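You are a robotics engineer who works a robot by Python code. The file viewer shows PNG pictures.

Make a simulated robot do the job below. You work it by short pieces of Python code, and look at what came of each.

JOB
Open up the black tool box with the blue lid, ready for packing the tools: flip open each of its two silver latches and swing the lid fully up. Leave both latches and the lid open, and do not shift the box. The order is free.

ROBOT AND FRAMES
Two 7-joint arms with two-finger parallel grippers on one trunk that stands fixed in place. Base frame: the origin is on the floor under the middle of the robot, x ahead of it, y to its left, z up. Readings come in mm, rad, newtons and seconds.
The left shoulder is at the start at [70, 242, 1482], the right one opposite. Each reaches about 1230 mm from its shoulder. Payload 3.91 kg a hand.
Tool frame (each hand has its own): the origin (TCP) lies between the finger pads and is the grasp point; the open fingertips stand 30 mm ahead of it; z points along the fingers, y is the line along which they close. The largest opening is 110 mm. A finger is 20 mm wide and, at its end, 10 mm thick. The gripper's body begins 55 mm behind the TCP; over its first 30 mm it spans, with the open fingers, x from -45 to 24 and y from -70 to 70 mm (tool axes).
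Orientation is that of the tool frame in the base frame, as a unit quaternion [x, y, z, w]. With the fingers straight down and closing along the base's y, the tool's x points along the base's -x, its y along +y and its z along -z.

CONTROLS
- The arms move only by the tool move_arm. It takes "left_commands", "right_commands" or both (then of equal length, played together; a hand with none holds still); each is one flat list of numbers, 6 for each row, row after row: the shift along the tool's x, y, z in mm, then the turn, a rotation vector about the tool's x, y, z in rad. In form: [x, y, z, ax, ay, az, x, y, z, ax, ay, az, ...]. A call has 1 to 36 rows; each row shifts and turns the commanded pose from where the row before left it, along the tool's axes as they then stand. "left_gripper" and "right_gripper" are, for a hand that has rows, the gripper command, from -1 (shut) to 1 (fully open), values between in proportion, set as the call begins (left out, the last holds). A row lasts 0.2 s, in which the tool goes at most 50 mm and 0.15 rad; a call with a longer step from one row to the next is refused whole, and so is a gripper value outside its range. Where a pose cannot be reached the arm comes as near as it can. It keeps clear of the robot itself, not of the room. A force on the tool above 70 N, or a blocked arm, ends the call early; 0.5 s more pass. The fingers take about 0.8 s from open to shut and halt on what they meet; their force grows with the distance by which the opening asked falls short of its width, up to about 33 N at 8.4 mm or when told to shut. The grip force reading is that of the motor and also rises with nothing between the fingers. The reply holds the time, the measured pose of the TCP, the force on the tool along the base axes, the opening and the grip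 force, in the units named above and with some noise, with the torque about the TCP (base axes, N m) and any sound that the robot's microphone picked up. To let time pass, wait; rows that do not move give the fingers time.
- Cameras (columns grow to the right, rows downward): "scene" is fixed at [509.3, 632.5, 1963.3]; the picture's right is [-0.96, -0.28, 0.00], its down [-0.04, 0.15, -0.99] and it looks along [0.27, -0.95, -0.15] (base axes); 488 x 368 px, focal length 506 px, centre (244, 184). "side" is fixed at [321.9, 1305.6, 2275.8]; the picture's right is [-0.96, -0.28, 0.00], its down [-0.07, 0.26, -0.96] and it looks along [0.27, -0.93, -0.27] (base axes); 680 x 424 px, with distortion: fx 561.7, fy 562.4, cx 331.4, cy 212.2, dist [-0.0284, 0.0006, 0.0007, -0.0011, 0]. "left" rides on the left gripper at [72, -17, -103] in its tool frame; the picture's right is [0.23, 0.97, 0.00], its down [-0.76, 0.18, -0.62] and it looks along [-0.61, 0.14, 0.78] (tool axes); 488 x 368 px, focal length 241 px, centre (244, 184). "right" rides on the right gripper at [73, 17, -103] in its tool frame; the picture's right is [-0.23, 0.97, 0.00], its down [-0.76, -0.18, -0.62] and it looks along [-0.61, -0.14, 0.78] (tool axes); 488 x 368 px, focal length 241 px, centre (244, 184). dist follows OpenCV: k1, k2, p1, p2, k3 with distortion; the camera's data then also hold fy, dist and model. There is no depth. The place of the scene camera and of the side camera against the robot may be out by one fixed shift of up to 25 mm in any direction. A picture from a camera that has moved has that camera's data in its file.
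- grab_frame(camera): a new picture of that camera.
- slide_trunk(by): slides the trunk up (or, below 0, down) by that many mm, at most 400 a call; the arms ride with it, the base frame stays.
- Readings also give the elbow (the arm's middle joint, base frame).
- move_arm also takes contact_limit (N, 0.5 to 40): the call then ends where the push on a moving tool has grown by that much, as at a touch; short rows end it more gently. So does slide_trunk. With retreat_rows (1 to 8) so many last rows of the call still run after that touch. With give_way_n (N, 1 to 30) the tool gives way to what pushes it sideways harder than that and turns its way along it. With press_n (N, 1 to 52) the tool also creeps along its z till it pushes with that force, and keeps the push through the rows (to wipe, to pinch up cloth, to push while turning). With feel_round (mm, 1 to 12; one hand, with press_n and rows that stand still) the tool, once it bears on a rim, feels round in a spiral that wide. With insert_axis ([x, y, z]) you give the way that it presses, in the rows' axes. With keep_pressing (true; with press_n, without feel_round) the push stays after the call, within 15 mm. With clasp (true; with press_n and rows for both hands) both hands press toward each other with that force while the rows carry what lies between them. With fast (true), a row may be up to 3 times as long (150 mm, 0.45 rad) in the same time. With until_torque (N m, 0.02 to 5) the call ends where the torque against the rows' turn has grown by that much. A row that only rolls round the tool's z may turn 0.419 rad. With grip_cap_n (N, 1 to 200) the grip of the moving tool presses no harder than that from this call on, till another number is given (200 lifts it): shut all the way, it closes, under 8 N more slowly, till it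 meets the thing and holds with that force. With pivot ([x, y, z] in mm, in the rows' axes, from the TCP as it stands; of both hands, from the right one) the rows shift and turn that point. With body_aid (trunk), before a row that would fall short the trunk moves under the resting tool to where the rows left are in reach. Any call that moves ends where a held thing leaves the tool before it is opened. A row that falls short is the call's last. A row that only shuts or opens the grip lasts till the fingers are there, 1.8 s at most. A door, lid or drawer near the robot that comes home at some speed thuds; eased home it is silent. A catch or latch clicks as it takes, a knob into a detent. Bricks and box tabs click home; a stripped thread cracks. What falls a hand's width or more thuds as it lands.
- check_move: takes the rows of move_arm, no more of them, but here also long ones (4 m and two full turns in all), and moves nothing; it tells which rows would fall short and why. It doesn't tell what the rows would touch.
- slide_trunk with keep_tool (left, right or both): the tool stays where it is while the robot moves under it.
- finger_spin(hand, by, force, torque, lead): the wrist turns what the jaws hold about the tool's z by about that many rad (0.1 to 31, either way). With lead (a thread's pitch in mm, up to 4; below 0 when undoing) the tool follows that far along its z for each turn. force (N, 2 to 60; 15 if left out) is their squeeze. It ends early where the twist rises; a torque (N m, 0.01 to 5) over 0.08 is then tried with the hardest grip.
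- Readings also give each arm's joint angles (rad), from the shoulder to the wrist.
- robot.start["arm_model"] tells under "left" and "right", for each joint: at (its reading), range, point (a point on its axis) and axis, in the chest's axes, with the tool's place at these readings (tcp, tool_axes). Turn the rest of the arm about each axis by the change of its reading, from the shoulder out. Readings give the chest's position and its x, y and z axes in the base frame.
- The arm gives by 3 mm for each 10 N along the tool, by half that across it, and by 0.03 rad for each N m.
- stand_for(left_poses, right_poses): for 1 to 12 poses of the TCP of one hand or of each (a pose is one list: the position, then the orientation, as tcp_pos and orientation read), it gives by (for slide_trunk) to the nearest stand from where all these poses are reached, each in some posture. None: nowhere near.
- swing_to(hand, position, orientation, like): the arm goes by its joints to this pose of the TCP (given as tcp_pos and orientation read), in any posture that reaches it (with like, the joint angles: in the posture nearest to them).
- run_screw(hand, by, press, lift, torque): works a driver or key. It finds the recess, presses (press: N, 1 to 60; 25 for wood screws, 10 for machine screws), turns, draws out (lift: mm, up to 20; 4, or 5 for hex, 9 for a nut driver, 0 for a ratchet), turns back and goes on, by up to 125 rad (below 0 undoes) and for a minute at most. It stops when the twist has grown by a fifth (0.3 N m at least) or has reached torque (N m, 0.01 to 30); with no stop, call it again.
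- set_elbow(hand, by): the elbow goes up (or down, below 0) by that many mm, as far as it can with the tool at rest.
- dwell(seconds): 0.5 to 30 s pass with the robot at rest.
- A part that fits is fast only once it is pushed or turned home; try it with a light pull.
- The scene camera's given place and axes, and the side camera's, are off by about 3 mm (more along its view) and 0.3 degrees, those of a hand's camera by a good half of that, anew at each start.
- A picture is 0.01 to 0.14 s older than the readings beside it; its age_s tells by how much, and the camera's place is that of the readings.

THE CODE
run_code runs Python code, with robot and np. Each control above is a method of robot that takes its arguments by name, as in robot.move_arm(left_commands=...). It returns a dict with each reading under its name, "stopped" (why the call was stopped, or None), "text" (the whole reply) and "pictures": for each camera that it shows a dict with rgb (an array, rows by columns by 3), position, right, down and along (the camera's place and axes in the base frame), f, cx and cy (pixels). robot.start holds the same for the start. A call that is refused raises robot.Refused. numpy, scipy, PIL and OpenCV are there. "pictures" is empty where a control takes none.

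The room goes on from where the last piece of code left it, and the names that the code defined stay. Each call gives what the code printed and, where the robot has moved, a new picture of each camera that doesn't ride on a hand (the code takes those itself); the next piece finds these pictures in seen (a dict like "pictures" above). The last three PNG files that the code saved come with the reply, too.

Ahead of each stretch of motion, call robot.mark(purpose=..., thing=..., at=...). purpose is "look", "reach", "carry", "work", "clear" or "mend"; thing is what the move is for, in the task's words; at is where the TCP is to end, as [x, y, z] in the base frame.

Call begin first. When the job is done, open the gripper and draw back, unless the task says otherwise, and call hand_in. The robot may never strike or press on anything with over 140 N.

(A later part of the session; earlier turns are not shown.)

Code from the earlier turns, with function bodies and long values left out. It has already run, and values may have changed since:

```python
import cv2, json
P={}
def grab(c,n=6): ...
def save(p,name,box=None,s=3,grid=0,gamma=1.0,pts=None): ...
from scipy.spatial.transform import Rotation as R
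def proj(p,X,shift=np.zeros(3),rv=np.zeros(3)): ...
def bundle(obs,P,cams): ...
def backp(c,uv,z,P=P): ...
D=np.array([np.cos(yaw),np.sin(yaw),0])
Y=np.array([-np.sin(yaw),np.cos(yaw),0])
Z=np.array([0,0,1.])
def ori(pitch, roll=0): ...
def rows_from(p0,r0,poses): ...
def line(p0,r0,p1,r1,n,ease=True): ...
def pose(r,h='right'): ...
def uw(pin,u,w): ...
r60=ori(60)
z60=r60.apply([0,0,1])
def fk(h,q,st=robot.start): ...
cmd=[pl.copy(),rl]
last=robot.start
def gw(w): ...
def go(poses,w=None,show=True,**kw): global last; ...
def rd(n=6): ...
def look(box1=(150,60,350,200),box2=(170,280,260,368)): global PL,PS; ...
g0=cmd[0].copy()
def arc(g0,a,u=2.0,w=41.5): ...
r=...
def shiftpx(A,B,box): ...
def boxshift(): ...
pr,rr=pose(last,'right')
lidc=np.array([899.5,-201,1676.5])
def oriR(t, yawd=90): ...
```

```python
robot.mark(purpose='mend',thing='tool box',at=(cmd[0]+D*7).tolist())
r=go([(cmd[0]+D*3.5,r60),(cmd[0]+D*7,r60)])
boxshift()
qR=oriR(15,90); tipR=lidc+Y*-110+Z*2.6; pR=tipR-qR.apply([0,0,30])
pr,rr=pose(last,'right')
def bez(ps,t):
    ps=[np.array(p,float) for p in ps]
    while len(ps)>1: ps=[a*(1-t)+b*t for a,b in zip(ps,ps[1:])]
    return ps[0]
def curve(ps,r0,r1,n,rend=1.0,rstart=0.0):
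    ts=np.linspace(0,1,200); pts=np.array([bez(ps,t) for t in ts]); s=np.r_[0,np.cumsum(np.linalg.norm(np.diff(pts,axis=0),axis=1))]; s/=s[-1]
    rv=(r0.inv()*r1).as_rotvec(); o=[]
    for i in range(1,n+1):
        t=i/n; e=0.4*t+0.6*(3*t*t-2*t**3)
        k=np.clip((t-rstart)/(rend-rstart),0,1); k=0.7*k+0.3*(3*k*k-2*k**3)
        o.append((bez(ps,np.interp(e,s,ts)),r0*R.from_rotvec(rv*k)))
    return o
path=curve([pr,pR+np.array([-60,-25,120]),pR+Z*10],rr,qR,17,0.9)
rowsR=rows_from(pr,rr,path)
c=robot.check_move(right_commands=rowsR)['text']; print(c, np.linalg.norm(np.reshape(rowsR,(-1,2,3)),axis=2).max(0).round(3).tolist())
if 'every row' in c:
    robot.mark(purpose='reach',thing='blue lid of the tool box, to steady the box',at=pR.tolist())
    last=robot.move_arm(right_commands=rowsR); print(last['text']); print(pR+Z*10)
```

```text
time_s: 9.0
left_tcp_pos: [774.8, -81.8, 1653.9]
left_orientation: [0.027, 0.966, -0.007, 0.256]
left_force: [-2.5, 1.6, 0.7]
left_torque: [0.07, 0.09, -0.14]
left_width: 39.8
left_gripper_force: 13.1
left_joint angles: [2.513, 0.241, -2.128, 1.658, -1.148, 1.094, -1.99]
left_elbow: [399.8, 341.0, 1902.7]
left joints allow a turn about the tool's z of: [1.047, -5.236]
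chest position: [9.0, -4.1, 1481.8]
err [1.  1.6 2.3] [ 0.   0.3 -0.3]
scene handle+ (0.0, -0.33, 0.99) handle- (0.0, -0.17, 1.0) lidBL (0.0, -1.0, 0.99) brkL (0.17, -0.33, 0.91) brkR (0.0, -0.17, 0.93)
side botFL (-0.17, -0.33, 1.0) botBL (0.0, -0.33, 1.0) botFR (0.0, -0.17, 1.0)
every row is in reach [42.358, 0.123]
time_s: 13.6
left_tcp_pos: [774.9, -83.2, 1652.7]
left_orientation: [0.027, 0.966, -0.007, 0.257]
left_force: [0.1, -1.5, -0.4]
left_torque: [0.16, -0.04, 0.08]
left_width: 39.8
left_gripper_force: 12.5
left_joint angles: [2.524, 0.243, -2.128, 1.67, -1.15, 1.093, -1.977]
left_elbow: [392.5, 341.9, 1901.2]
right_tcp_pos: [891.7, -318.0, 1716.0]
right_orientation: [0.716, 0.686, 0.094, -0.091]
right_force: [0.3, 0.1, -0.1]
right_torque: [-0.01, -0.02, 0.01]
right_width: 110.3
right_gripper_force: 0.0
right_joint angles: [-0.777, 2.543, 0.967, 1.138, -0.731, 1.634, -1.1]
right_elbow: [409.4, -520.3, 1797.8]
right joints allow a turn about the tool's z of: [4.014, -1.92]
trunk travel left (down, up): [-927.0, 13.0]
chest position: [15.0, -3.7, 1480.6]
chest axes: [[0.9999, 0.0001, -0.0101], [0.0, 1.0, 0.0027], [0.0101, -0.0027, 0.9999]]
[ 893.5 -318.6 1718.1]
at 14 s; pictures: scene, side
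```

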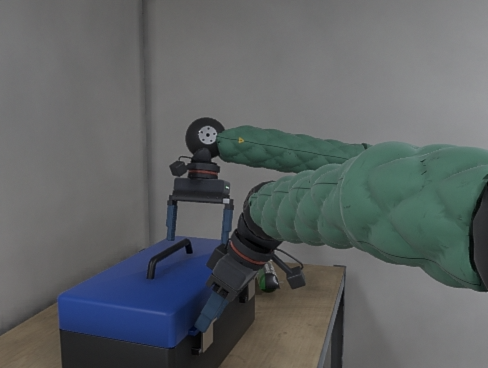

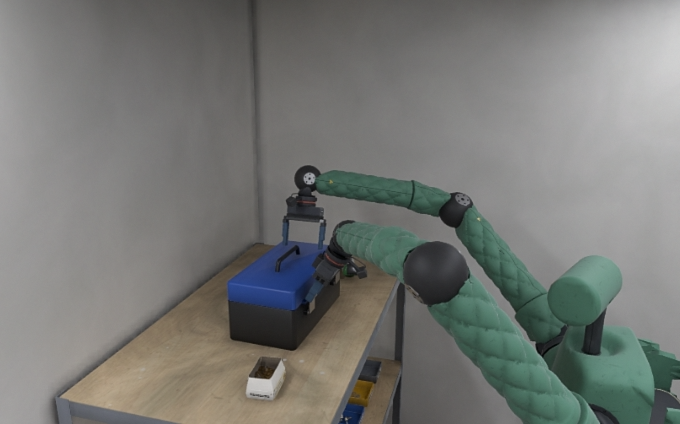

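```python
dn=qR.inv().apply([0,0,-1.])
robot.mark(purpose='work',thing='blue lid of the tool box, holding the box down',at=pR.tolist())
last=robot.move_arm(right_commands=[float(v) for v in (list(dn*5)+[0,0,0])*3],contact_limit=3); print(last['right_tcp_pos'],last['right_force'],last['stopped'])
if last['stopped']:
    try:
        last=robot.move_arm(right_commands=[0.]*6*5,press_n=40,keep_pressing=True,insert_axis=dn.tolist())
    except robot.Refused as e:
        print('refused',e)
        last=robot.move_arm(right_commands=[0.]*6*5,press_n=40,keep_pressing=True)
    print(last['text'])
boxshift(); look(box1=(150,40,350,200))
```

```text
[890.8, -316.9, 1706.3] [-0.2, 0.5, 0.8] stopped in row 3 (right hand): the force on the tool changed by as much as was asked; the commanded pose now lies on the row's line, as far along as the tool got
time_s: 16.1
left_tcp_pos: [773.3, -83.2, 1653.6]
left_orientation: [0.026, 0.965, -0.007, 0.26]
left_force: [2.0, -1.8, 0.7]
left_mean force: [1.99, -2.64, 0.18]
left_torque: [0.01, -0.1, 0.0]
left_width: 39.8
left_gripper_force: 13.1
left_joint angles: [2.519, 0.237, -2.129, 1.665, -1.155, 1.089, -1.977]
left_elbow: [396.9, 339.8, 1904.3]
right_tcp_pos: [890.6, -316.9, 1706.1]
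right_orientation: [0.716, 0.685, 0.095, -0.091]
right_force: [7.8, 0.1, 41.3]
right_mean force: [5.86, 0.4, 26.97]
right_still pressing with: 40
right_torque: [-0.06, 0.32, -0.02]
right_width: 109.7
right_gripper_force: 0.0
right_joint angles: [-0.784, 2.536, 0.955, 1.152, -0.73, 1.614, -1.105]
right_elbow: [409.9, -525.0, 1792.6]
right joints allow a turn about the tool's z of: [4.014, -1.92]
trunk travel left (down, up): [-927.0, 13.0]
chest position: [10.5, -3.8, 1482.5]
chest axes: [[1.0, 0.0001, -0.0072], [-0.0001, 1.0, 0.0012], [0.0072, -0.0012, 1.0]]
scene handle+ (0.0, -0.33, 0.99) handle- (0.17, -0.33, 0.99) lidBL (0.17, -1.0, 0.99) brkL (-0.17, -0.67, 0.91) brkR (0.0, -0.17, 0.89)
side botFL (-0.17, -0.33, 1.0) botBL (0.0, -0.33, 1.0) botFR (0.0, -0.17, 1.0)
at 16 s; pictures: scene, side, a.png, b.png
```

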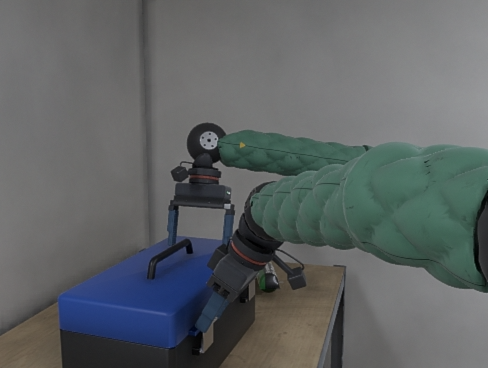

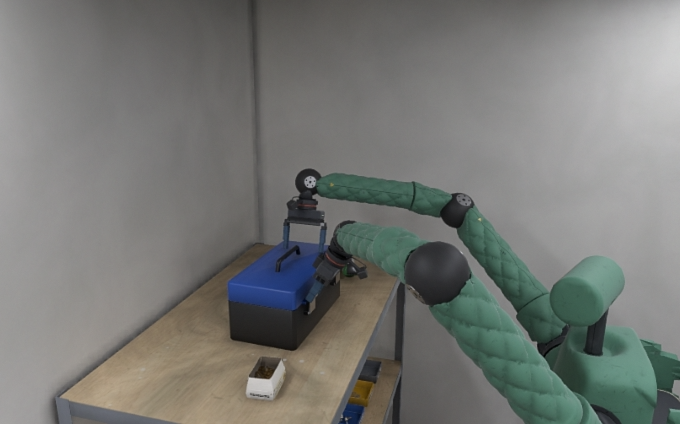

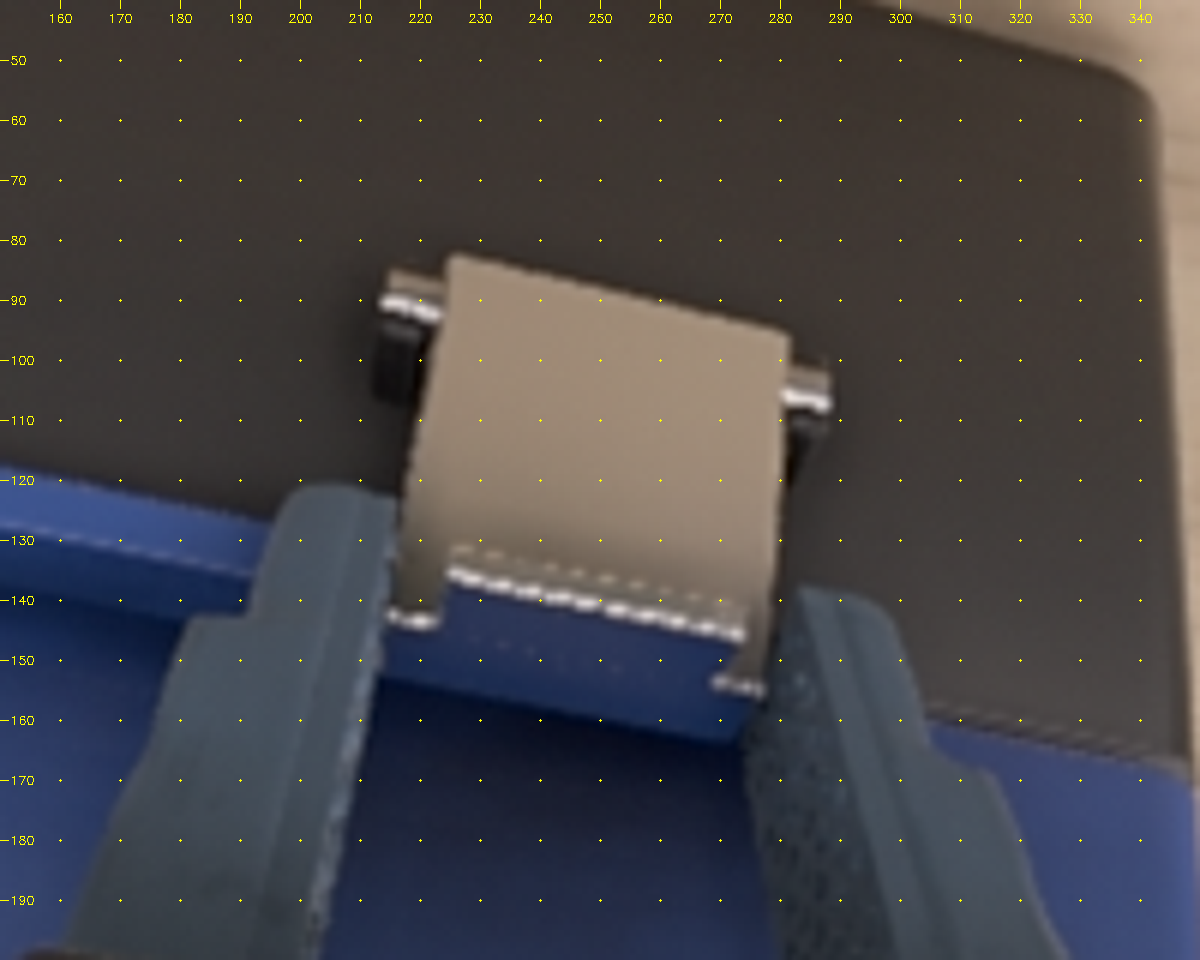

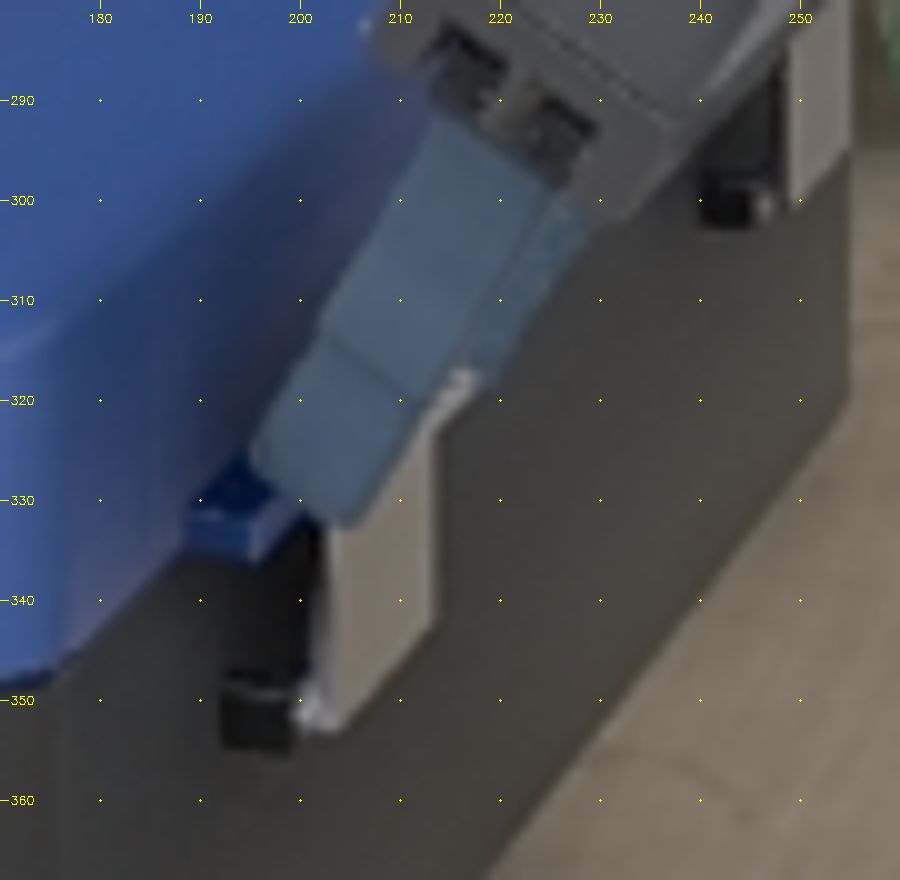

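```python
cmd[0]=np.array([773.3,-82.9,1653.2]); g0=cmd[0].copy()
robot.mark(purpose='work',thing='left silver latch',at=arc(g0,90).tolist())
r=go([(arc(g0,a),r60) for a in (3,6,9,12)],contact_limit=20,grip_cap_n=20)
print(r['right_force'],r['right_tcp_pos'],r.get('right_still pressing with'))
boxshift(); look(box1=(150,40,350,200))
```

```text
time_s: 17.4
left_tcp_pos: [765.3, -82.1, 1650.8]
left_orientation: [0.026, 0.965, -0.007, 0.262]
left_force: [4.7, -4.8, 1.3]
left_torque: [-0.05, -0.2, 0.02]
left_width: 39.8
left_gripper_force: 19.9
left_joint angles: [2.525, 0.243, -2.129, 1.684, -1.162, 1.086, -1.96]
left_elbow: [392.9, 341.8, 1905.0]
left joints allow a turn about the tool's z of: [1.047, -5.236]
chest position: [9.6, -3.0, 1481.8]
err [ 0.6  0.4 -1.1] [-0.  -0.4 -0.2]
[1.2, 1.4, 40.8] [890.2, -316.7, 1706.1] 40
scene handle+ (0.5, -0.33, 0.98) handle- (0.33, -0.17, 0.99) lidBL (0.83, -0.67, 0.99) brkL (0.33, -0.67, 0.92) brkR (0.83, 0.33, 0.6)
side botFL (0.17, -0.33, 1.0) botBL (0.33, -0.17, 1.0) botFR (0.0, -0.17, 1.0)
at 18 s; pictures: scene, side, a.png, b.png
```

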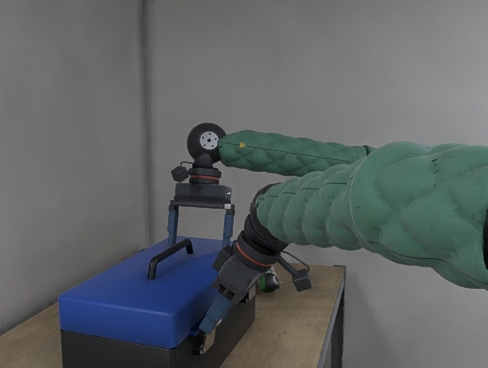

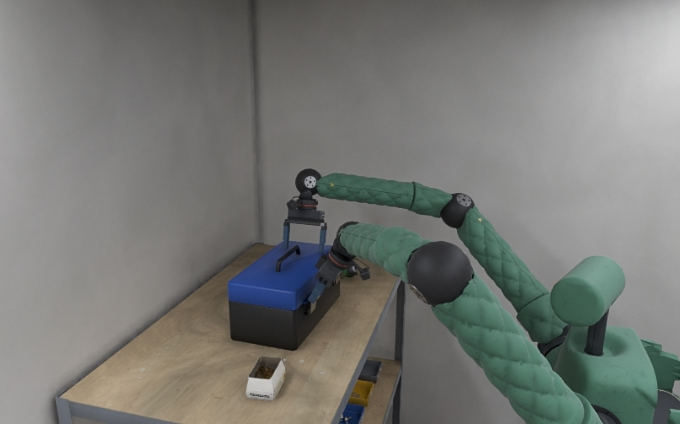

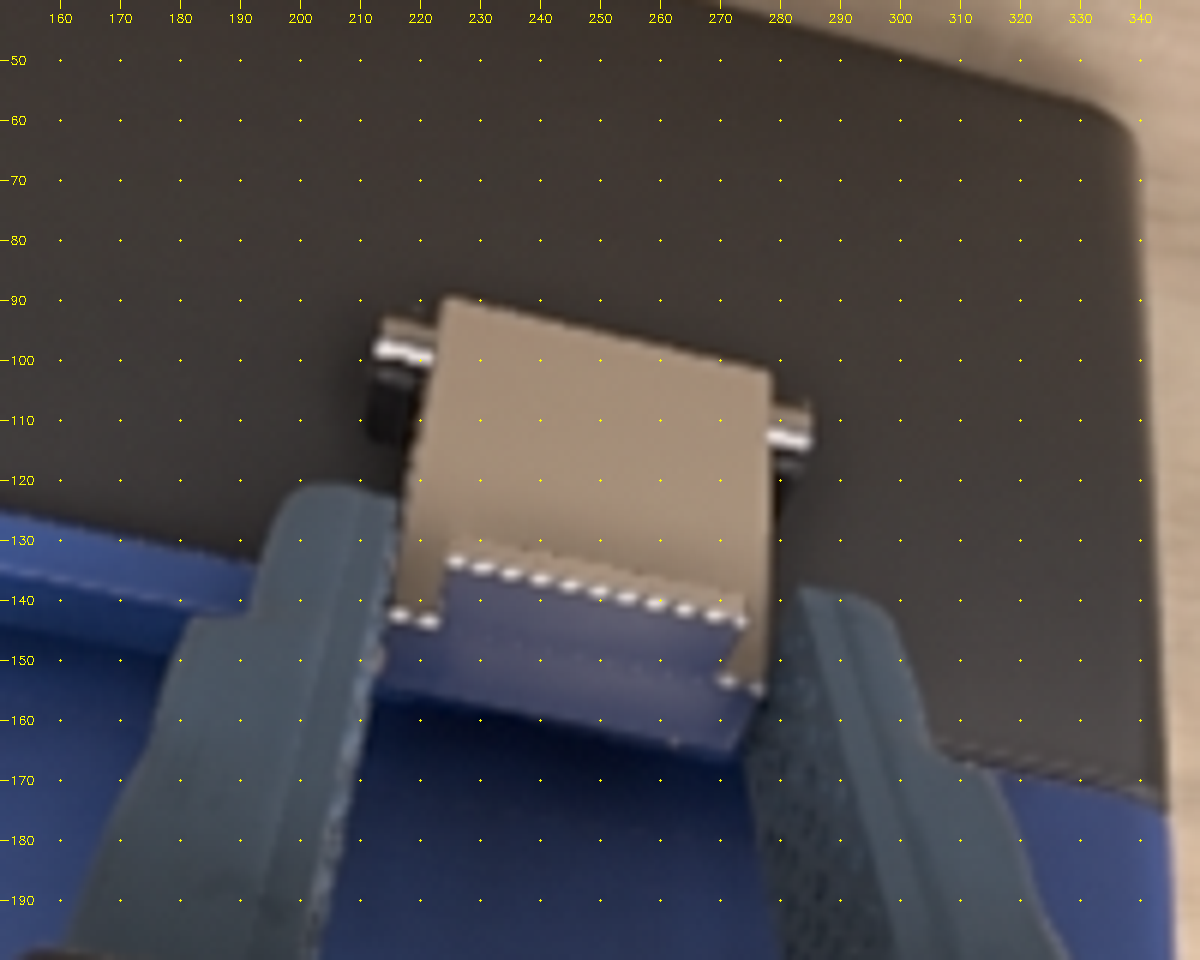

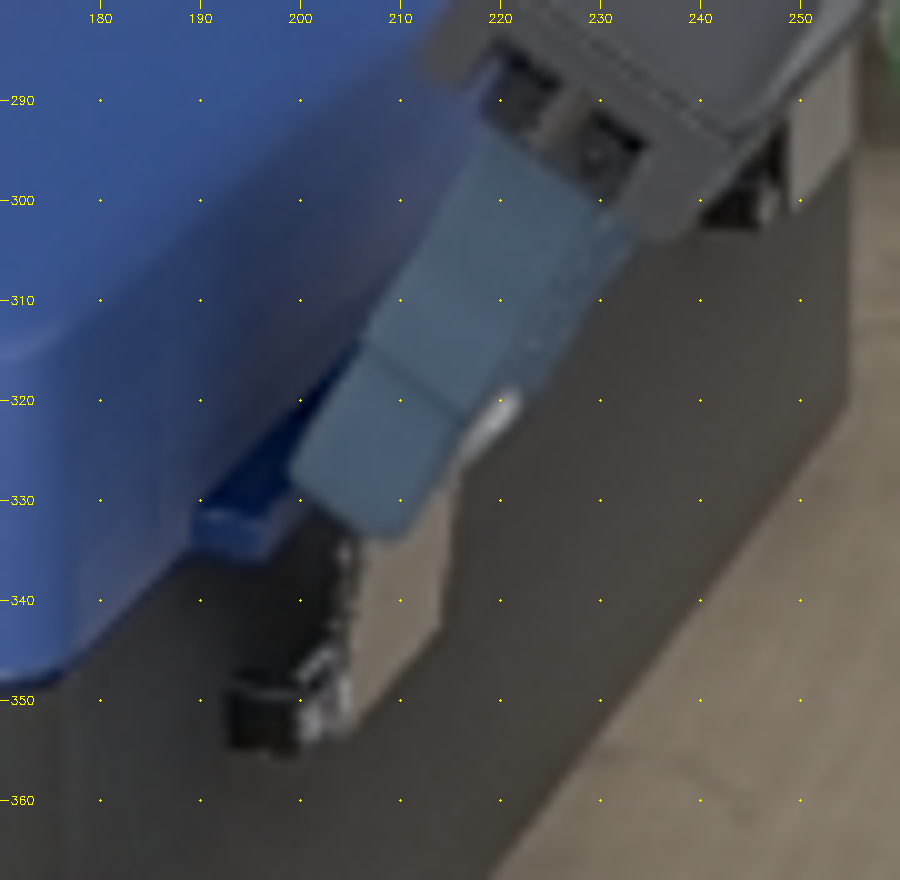

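```python
g0=g0-Y*0.7
r=go([(arc(g0,a),r60) for a in np.arange(18,91,6)],contact_limit=12,grip_cap_n=11)
print(r['right_force'],r['right_tcp_pos'],r.get('right_still pressing with'))
def ang(p,g0):
    d=p-g0; u=2-d@D; w=41.5+d[2]; return np.degrees(np.arctan2(u,w)-np.arctan2(2,41.5)),np.hypot(u,w)
print(ang(pose(r,'left')[0],g0))
boxshift(); look(box1=(150,70,350,240))
```

```text
time_s: 20.5
left_tcp_pos: [733.3, -81.6, 1611.7]
left_orientation: [0.027, 0.966, -0.008, 0.258]
left_force: [-3.7, 1.9, 6.6]
left_torque: [0.09, -0.03, 0.0]
left_width: 39.8
left_gripper_force: 10.3
left_joint angles: [2.536, 0.251, -2.147, 1.794, -1.199, 1.035, -1.869]
left_elbow: [387.1, 349.1, 1906.8]
left joints allow a turn about the tool's z of: [1.047, -5.236]
chest position: [8.4, -0.2, 1482.6]
err [-0.5 -0.   2. ] [-0.1  0.1 -0.3]
[3.9, 0.6, 39.0] [890.1, -316.7, 1706.1] 40
(np.float64(87.24089234137973), np.float64(42.01421305551915))
scene handle+ (0.5, -0.33, 0.98) handle- (0.33, -0.17, 0.99) lidBL (0.83, -0.67, 0.99) brkL (0.83, -0.33, 0.76) brkR (-5.5, 1.33, 0.49)
side botFL (0.33, -0.33, 1.0) botBL (0.33, -0.17, 1.0) botFR (8.0, -2.33, 0.81)
at 21 s; pictures: scene, side, a.png, b.png
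```

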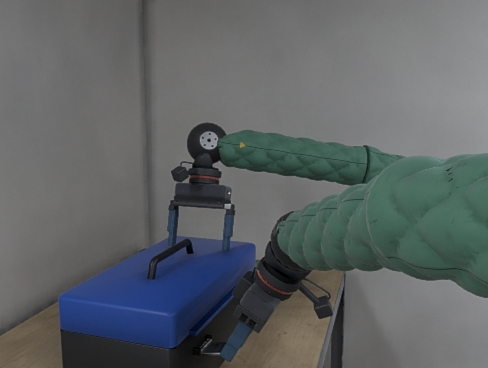

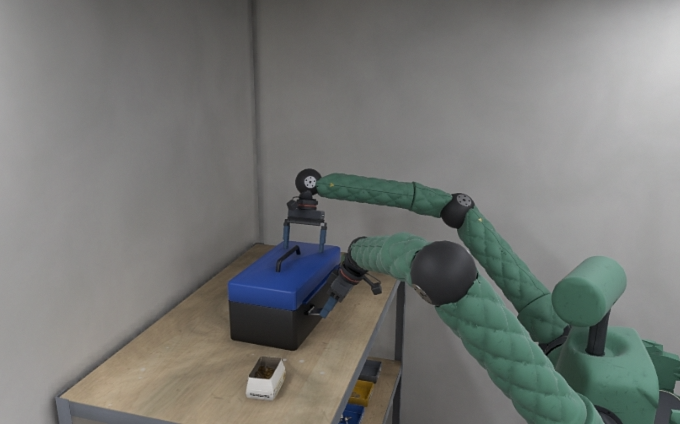

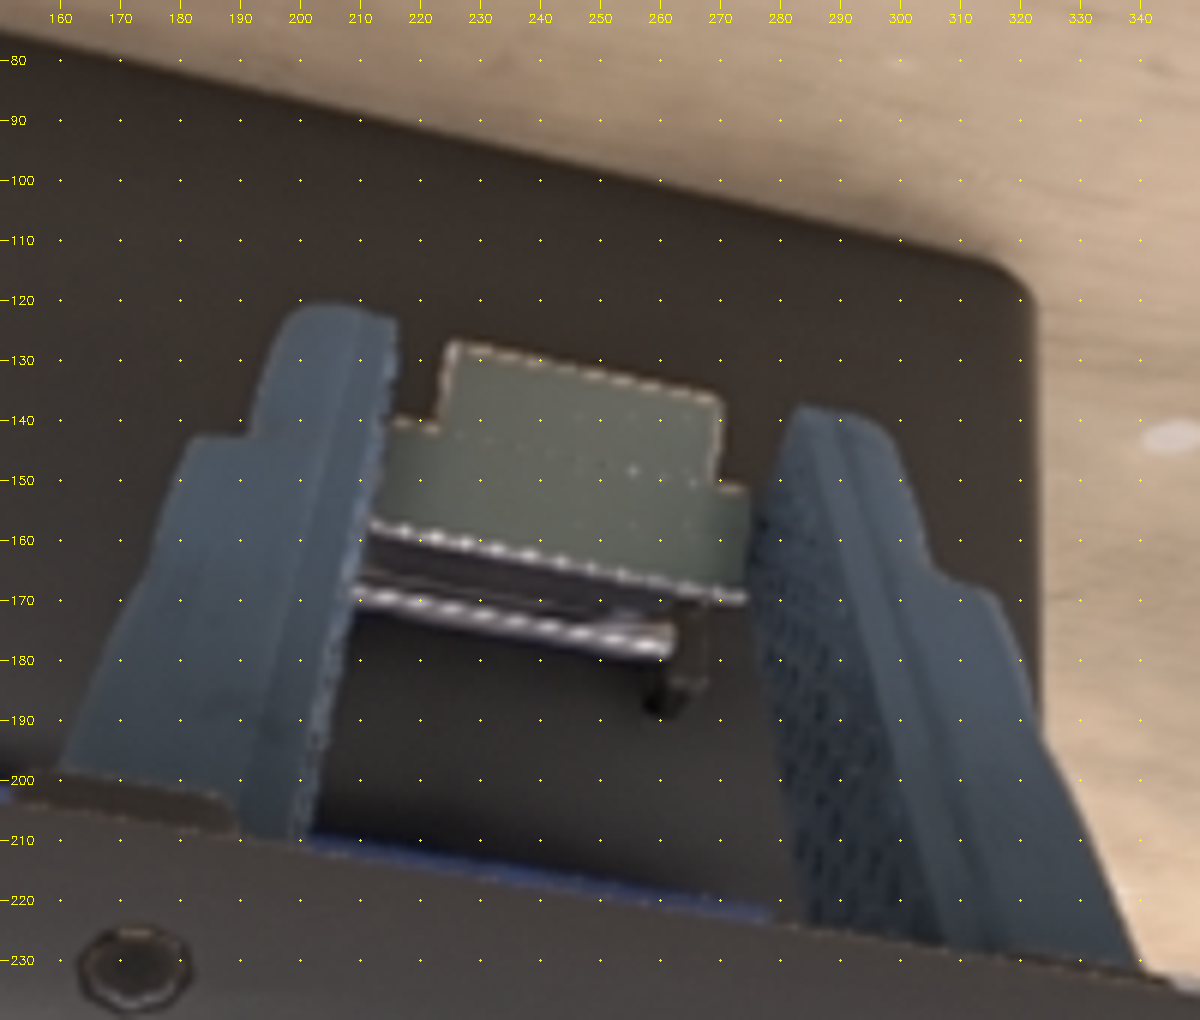

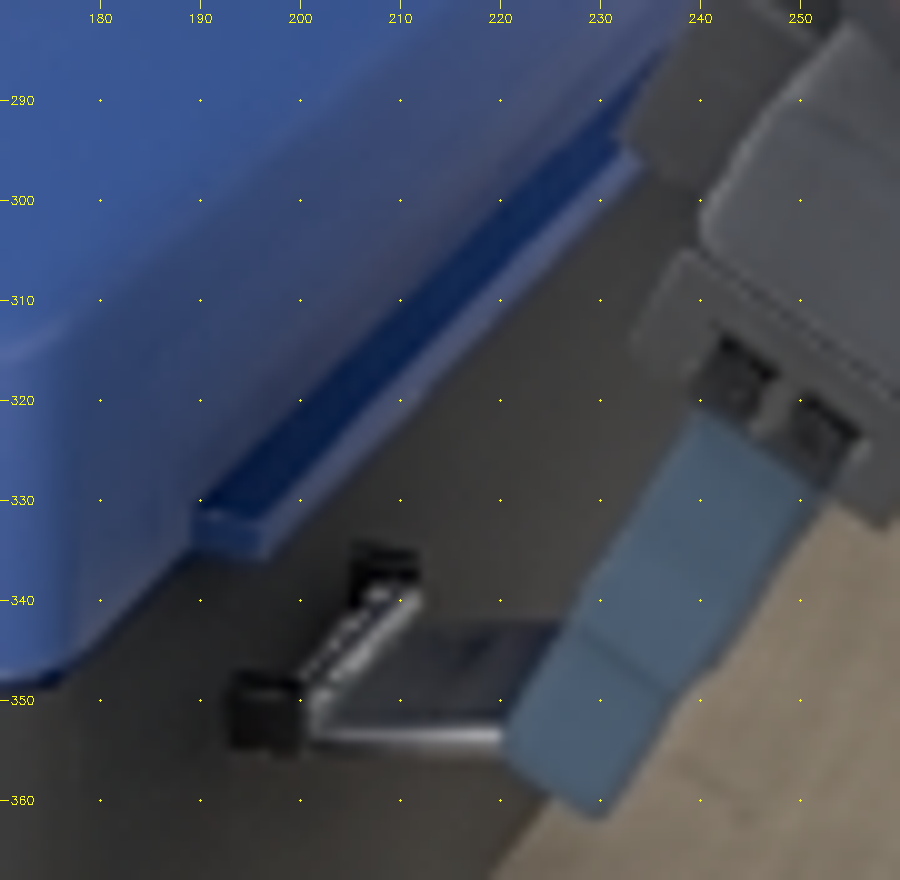

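```python
g1=g0-D*0.5
robot.mark(purpose='work',thing='left silver latch',at=arc(g1,110).tolist())
r=go([(arc(g1,a),r60) for a in np.arange(94,123,4)],contact_limit=6)
print(r['right_force'],r['right_tcp_pos'],r.get('right_still pressing with'))
print(ang(pose(r,'left')[0],g0))
look(box1=(150,70,350,240))
```

```text
time_s: 21.5
left_tcp_pos: [733.2, -80.4, 1609.8]
left_orientation: [0.025, 0.966, -0.007, 0.257]
left_force: [-0.3, 2.5, 0.3]
left_torque: [-0.02, 0.08, -0.06]
left_width: 40.0
left_gripper_force: 10.7
left_joint angles: [2.532, 0.251, -2.143, 1.794, -1.199, 1.038, -1.868]
left_elbow: [390.7, 343.9, 1904.9]
left joints allow a turn about the tool's z of: [1.047, -5.236]
chest position: [7.9, -1.2, 1482.1]
stopped in row 3 (left hand): the force on the tool changed by as much as was asked; the commanded pose now lies on the row's line, as far along as the tool got
err [-7.5  1.5 21.8] [-0.   0.2 -0. ]
[-0.5, -0.2, 40.7] [890.1, -316.6, 1706.1] 40
(np.float64(89.82032466958913), np.float64(42.21811190417339))
at 22 s; pictures: scene, side, a.png, b.png
```

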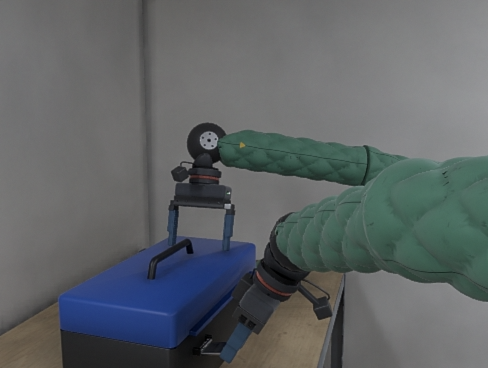

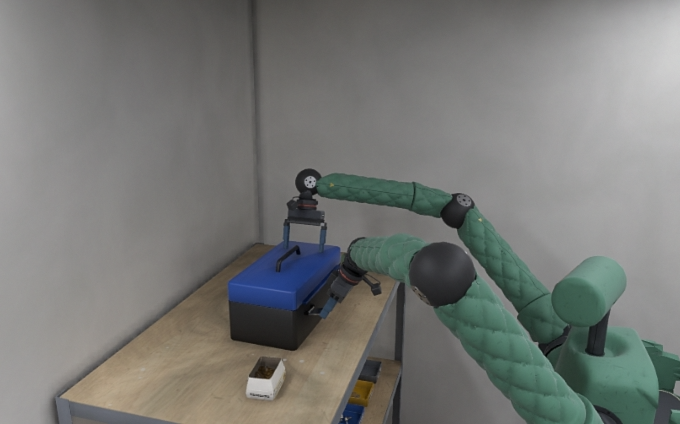

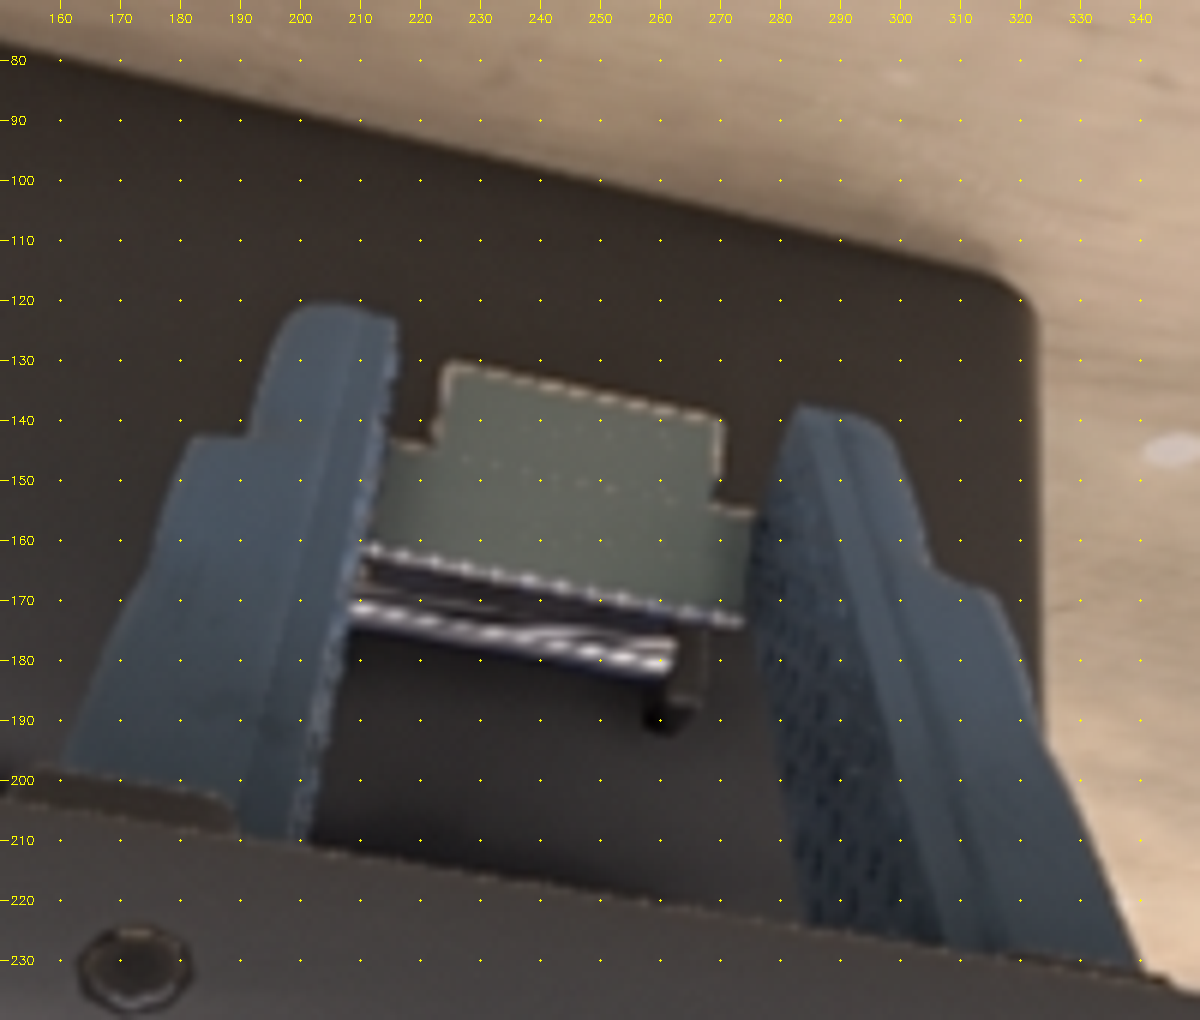

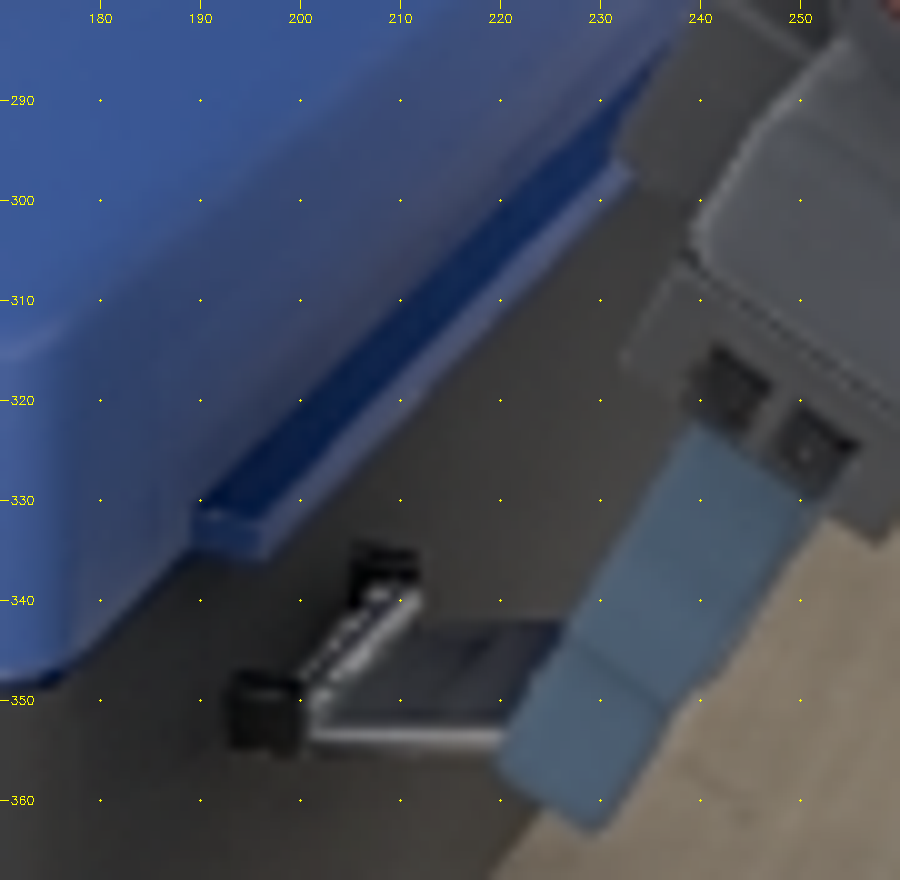

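```python
gR=np.array([761.5,-306.2,1653.0])
p=cmd[0].copy()
path=[(p,r60),(p-z60*3,r60)]+curve([p-z60*3,p-z60*70,p-z60*75+D*10,gR-z60*45+Y*10,gR-z60*45,gR-z60*6],r60,r60,11)+[(gR-z60*1,r60)]
print(np.array([q[0] for q in path]))
c=robot.check_move(left_commands=rows_from(cmd[0],cmd[1],path))['text']; print(c)
```

```text
[[ 733.2  -80.4 1609.8]
 [ 731.7  -80.3 1612.4]
 [ 724.6  -80.2 1625.1]
 [ 715.9  -84.2 1644.1]
 [ 712.5 -104.  1661.1]
 [ 714.8 -133.2 1670.7]
 [ 719.1 -165.5 1676.7]
 [ 724.4 -198.8 1680.7]
 [ 730.1 -231.5 1683. ]
 [ 736.1 -261.7 1683.3]
 [ 742.7 -287.7 1680.5]
 [ 751.2 -303.8 1670.4]
 [ 758.5 -306.  1658.2]
 [ 761.  -306.2 1653.9]]
every row is in reach
at 22 s; pictures: scene, side
```

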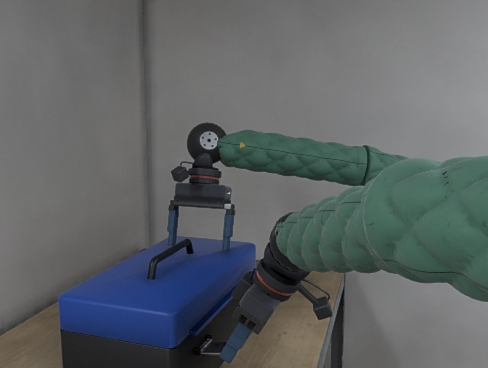

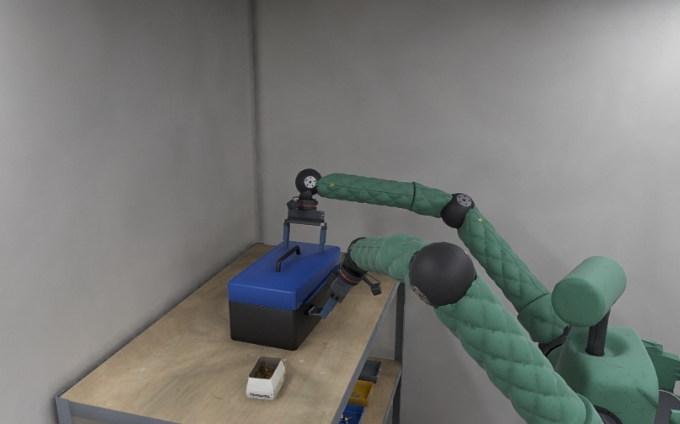

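```python
robot.mark(purpose='clear',thing='left silver latch',at=p.tolist())
r=go([(p,r60)],w=60,show=False); print(r['left_width'],r['left_force'],r['stopped'])
robot.mark(purpose='reach',thing='right silver latch',at=gR.tolist())
r=go(path[1:-1]+[(gR-z60*1.5,r60)])
print(r['right_force'],r['right_tcp_pos'],r.get('right_still pressing with'))
look(box2=(180,250,290,368))
```

```text
60.1 [0.3, -1.1, 0.5] None
time_s: 25.9
left_tcp_pos: [762.3, -307.1, 1653.8]
left_orientation: [0.027, 0.965, -0.006, 0.26]
left_force: [-0.4, 0.8, -0.4]
left_torque: [0.0, 0.04, 0.02]
left_width: 60.1
left_gripper_force: 0.2
left_joint angles: [2.443, -0.12, -2.032, 1.328, -1.08, 1.175, -1.915]
left_elbow: [426.4, 146.7, 1883.3]
left joints allow a turn about the tool's z of: [1.047, -1.745]
chest position: [10.7, -4.2, 1483.1]
err [ 1.5 -0.9 -0.5] [ 0.1 -0.2 -0.2]
[3.7, 1.6, 40.0] [890.1, -316.7, 1706.1] 40
at 26 s; pictures: scene, side, a.png, b.png
```

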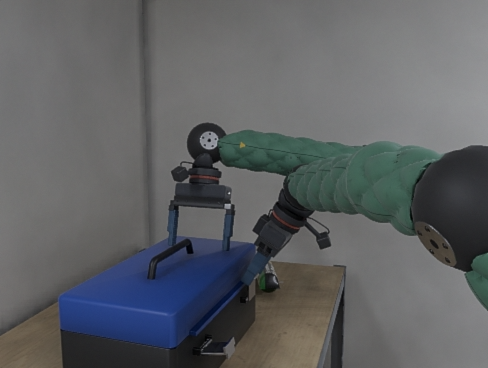

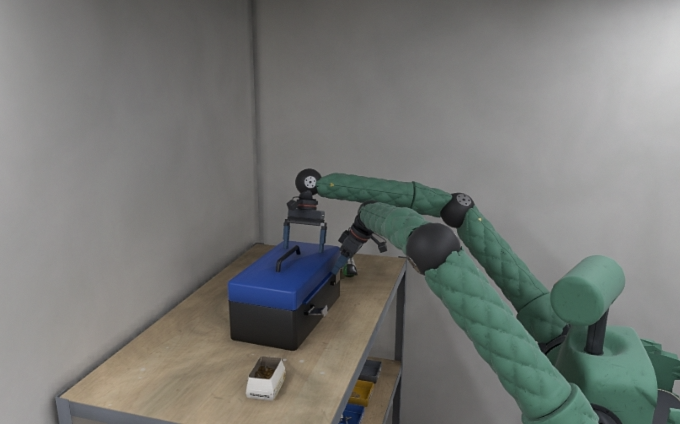

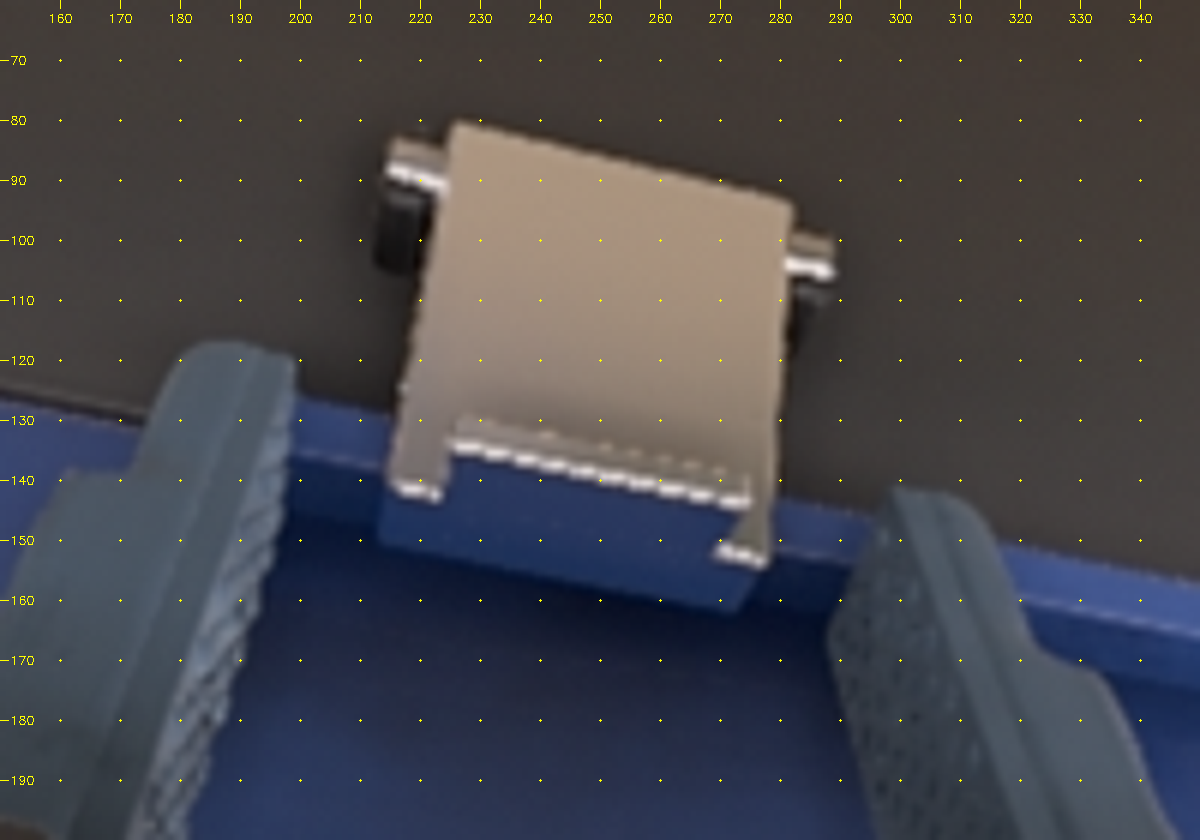

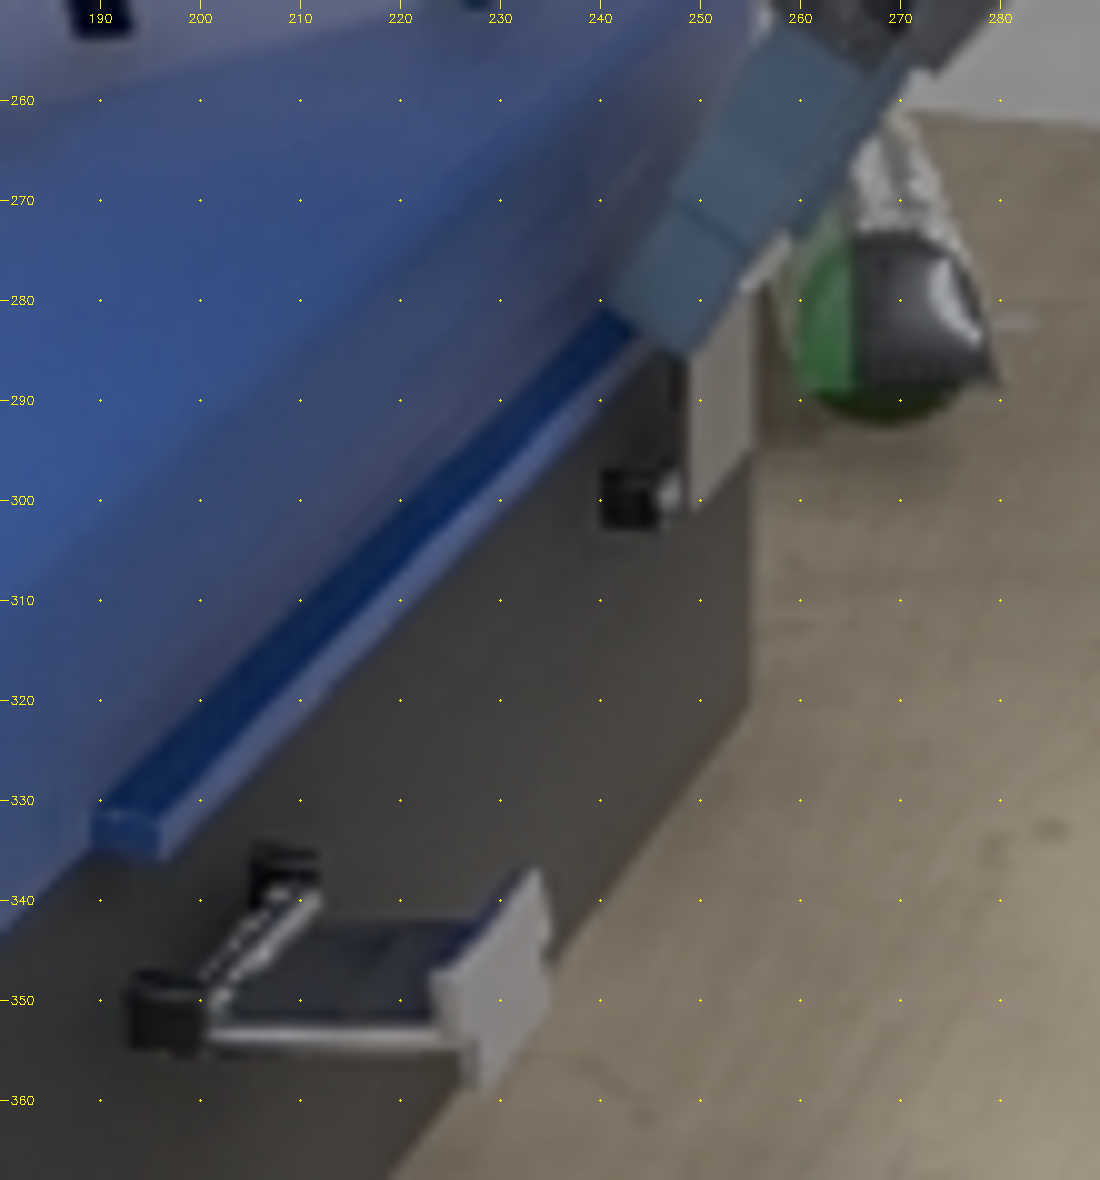

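```python
cmd[0]=pose(last,'left')[0]
g0=cmd[0]+np.array([-0.3,0.3,-0.8])
r=go([(g0,r60)],w=0,grip_cap_n=16)
if 36<r['left_width']<43 and r['right_force'][2]>30:
    robot.mark(purpose='work',thing='right silver latch',at=arc(g0,89).tolist())
    r=go([(arc(g0,a),r60) for a in [3,7]+list(range(12,85,6))+[87,89]],contact_limit=20)
    print(r['right_force'],r['right_tcp_pos'],r.get('right_still pressing with'))
    print(ang(pose(r,'left')[0],g0))
boxshift(); look(box1=(150,70,350,240),box2=(180,250,290,368))
```

```text
time_s: 27.5
left_tcp_pos: [761.8, -306.8, 1653.3]
left_orientation: [0.026, 0.966, -0.005, 0.259]
left_force: [-0.9, -3.1, 0.0]
left_torque: [0.12, 0.04, 0.13]
left_width: 40.0
left_gripper_force: 16.5
left_joint angles: [2.443, -0.122, -2.032, 1.328, -1.08, 1.176, -1.915]
left_elbow: [422.8, 146.0, 1878.6]
left joints allow a turn about the tool's z of: [1.047, -1.745]
chest position: [10.4, -3.9, 1483.2]
err [-0.2  0.   0.3] [ 0.2 -0.  -0.1]
time_s: 31.2
left_tcp_pos: [719.2, -305.4, 1613.0]
left_orientation: [0.026, 0.965, -0.006, 0.26]
left_force: [-3.2, 3.3, 3.5]
left_torque: [0.03, -0.09, 0.1]
left_width: 40.0
left_gripper_force: 16.9
left_joint angles: [2.47, -0.112, -2.04, 1.466, -1.105, 1.114, -1.803]
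left_elbow: [412.9, 149.8, 1889.5]
left joints allow a turn about the tool's z of: [1.222, -1.745]
chest position: [8.8, -2.8, 1481.5]
err [-3.3 -0.6  2.8] [ 0.1 -0.2 -0.1]
[2.6, 1.1, 39.0] [888.3, -318.4, 1706.5] 40
(np.float64(85.32389316476434), np.float64(44.840763171418345))
scene handle+ (0.5, -0.17, 0.97) handle- (0.5, -0.17, 0.99) lidBL (0.83, -0.67, 0.99) brkL (1.0, -0.33, 0.78) brkR (0.33, 0.0, 0.85)
side botFL (0.33, -0.33, 1.0) botBL (0.33, -0.17, 1.0) botFR (0.17, -0.17, 1.0)
at 31 s; pictures: scene, side, a.png, b.png
```

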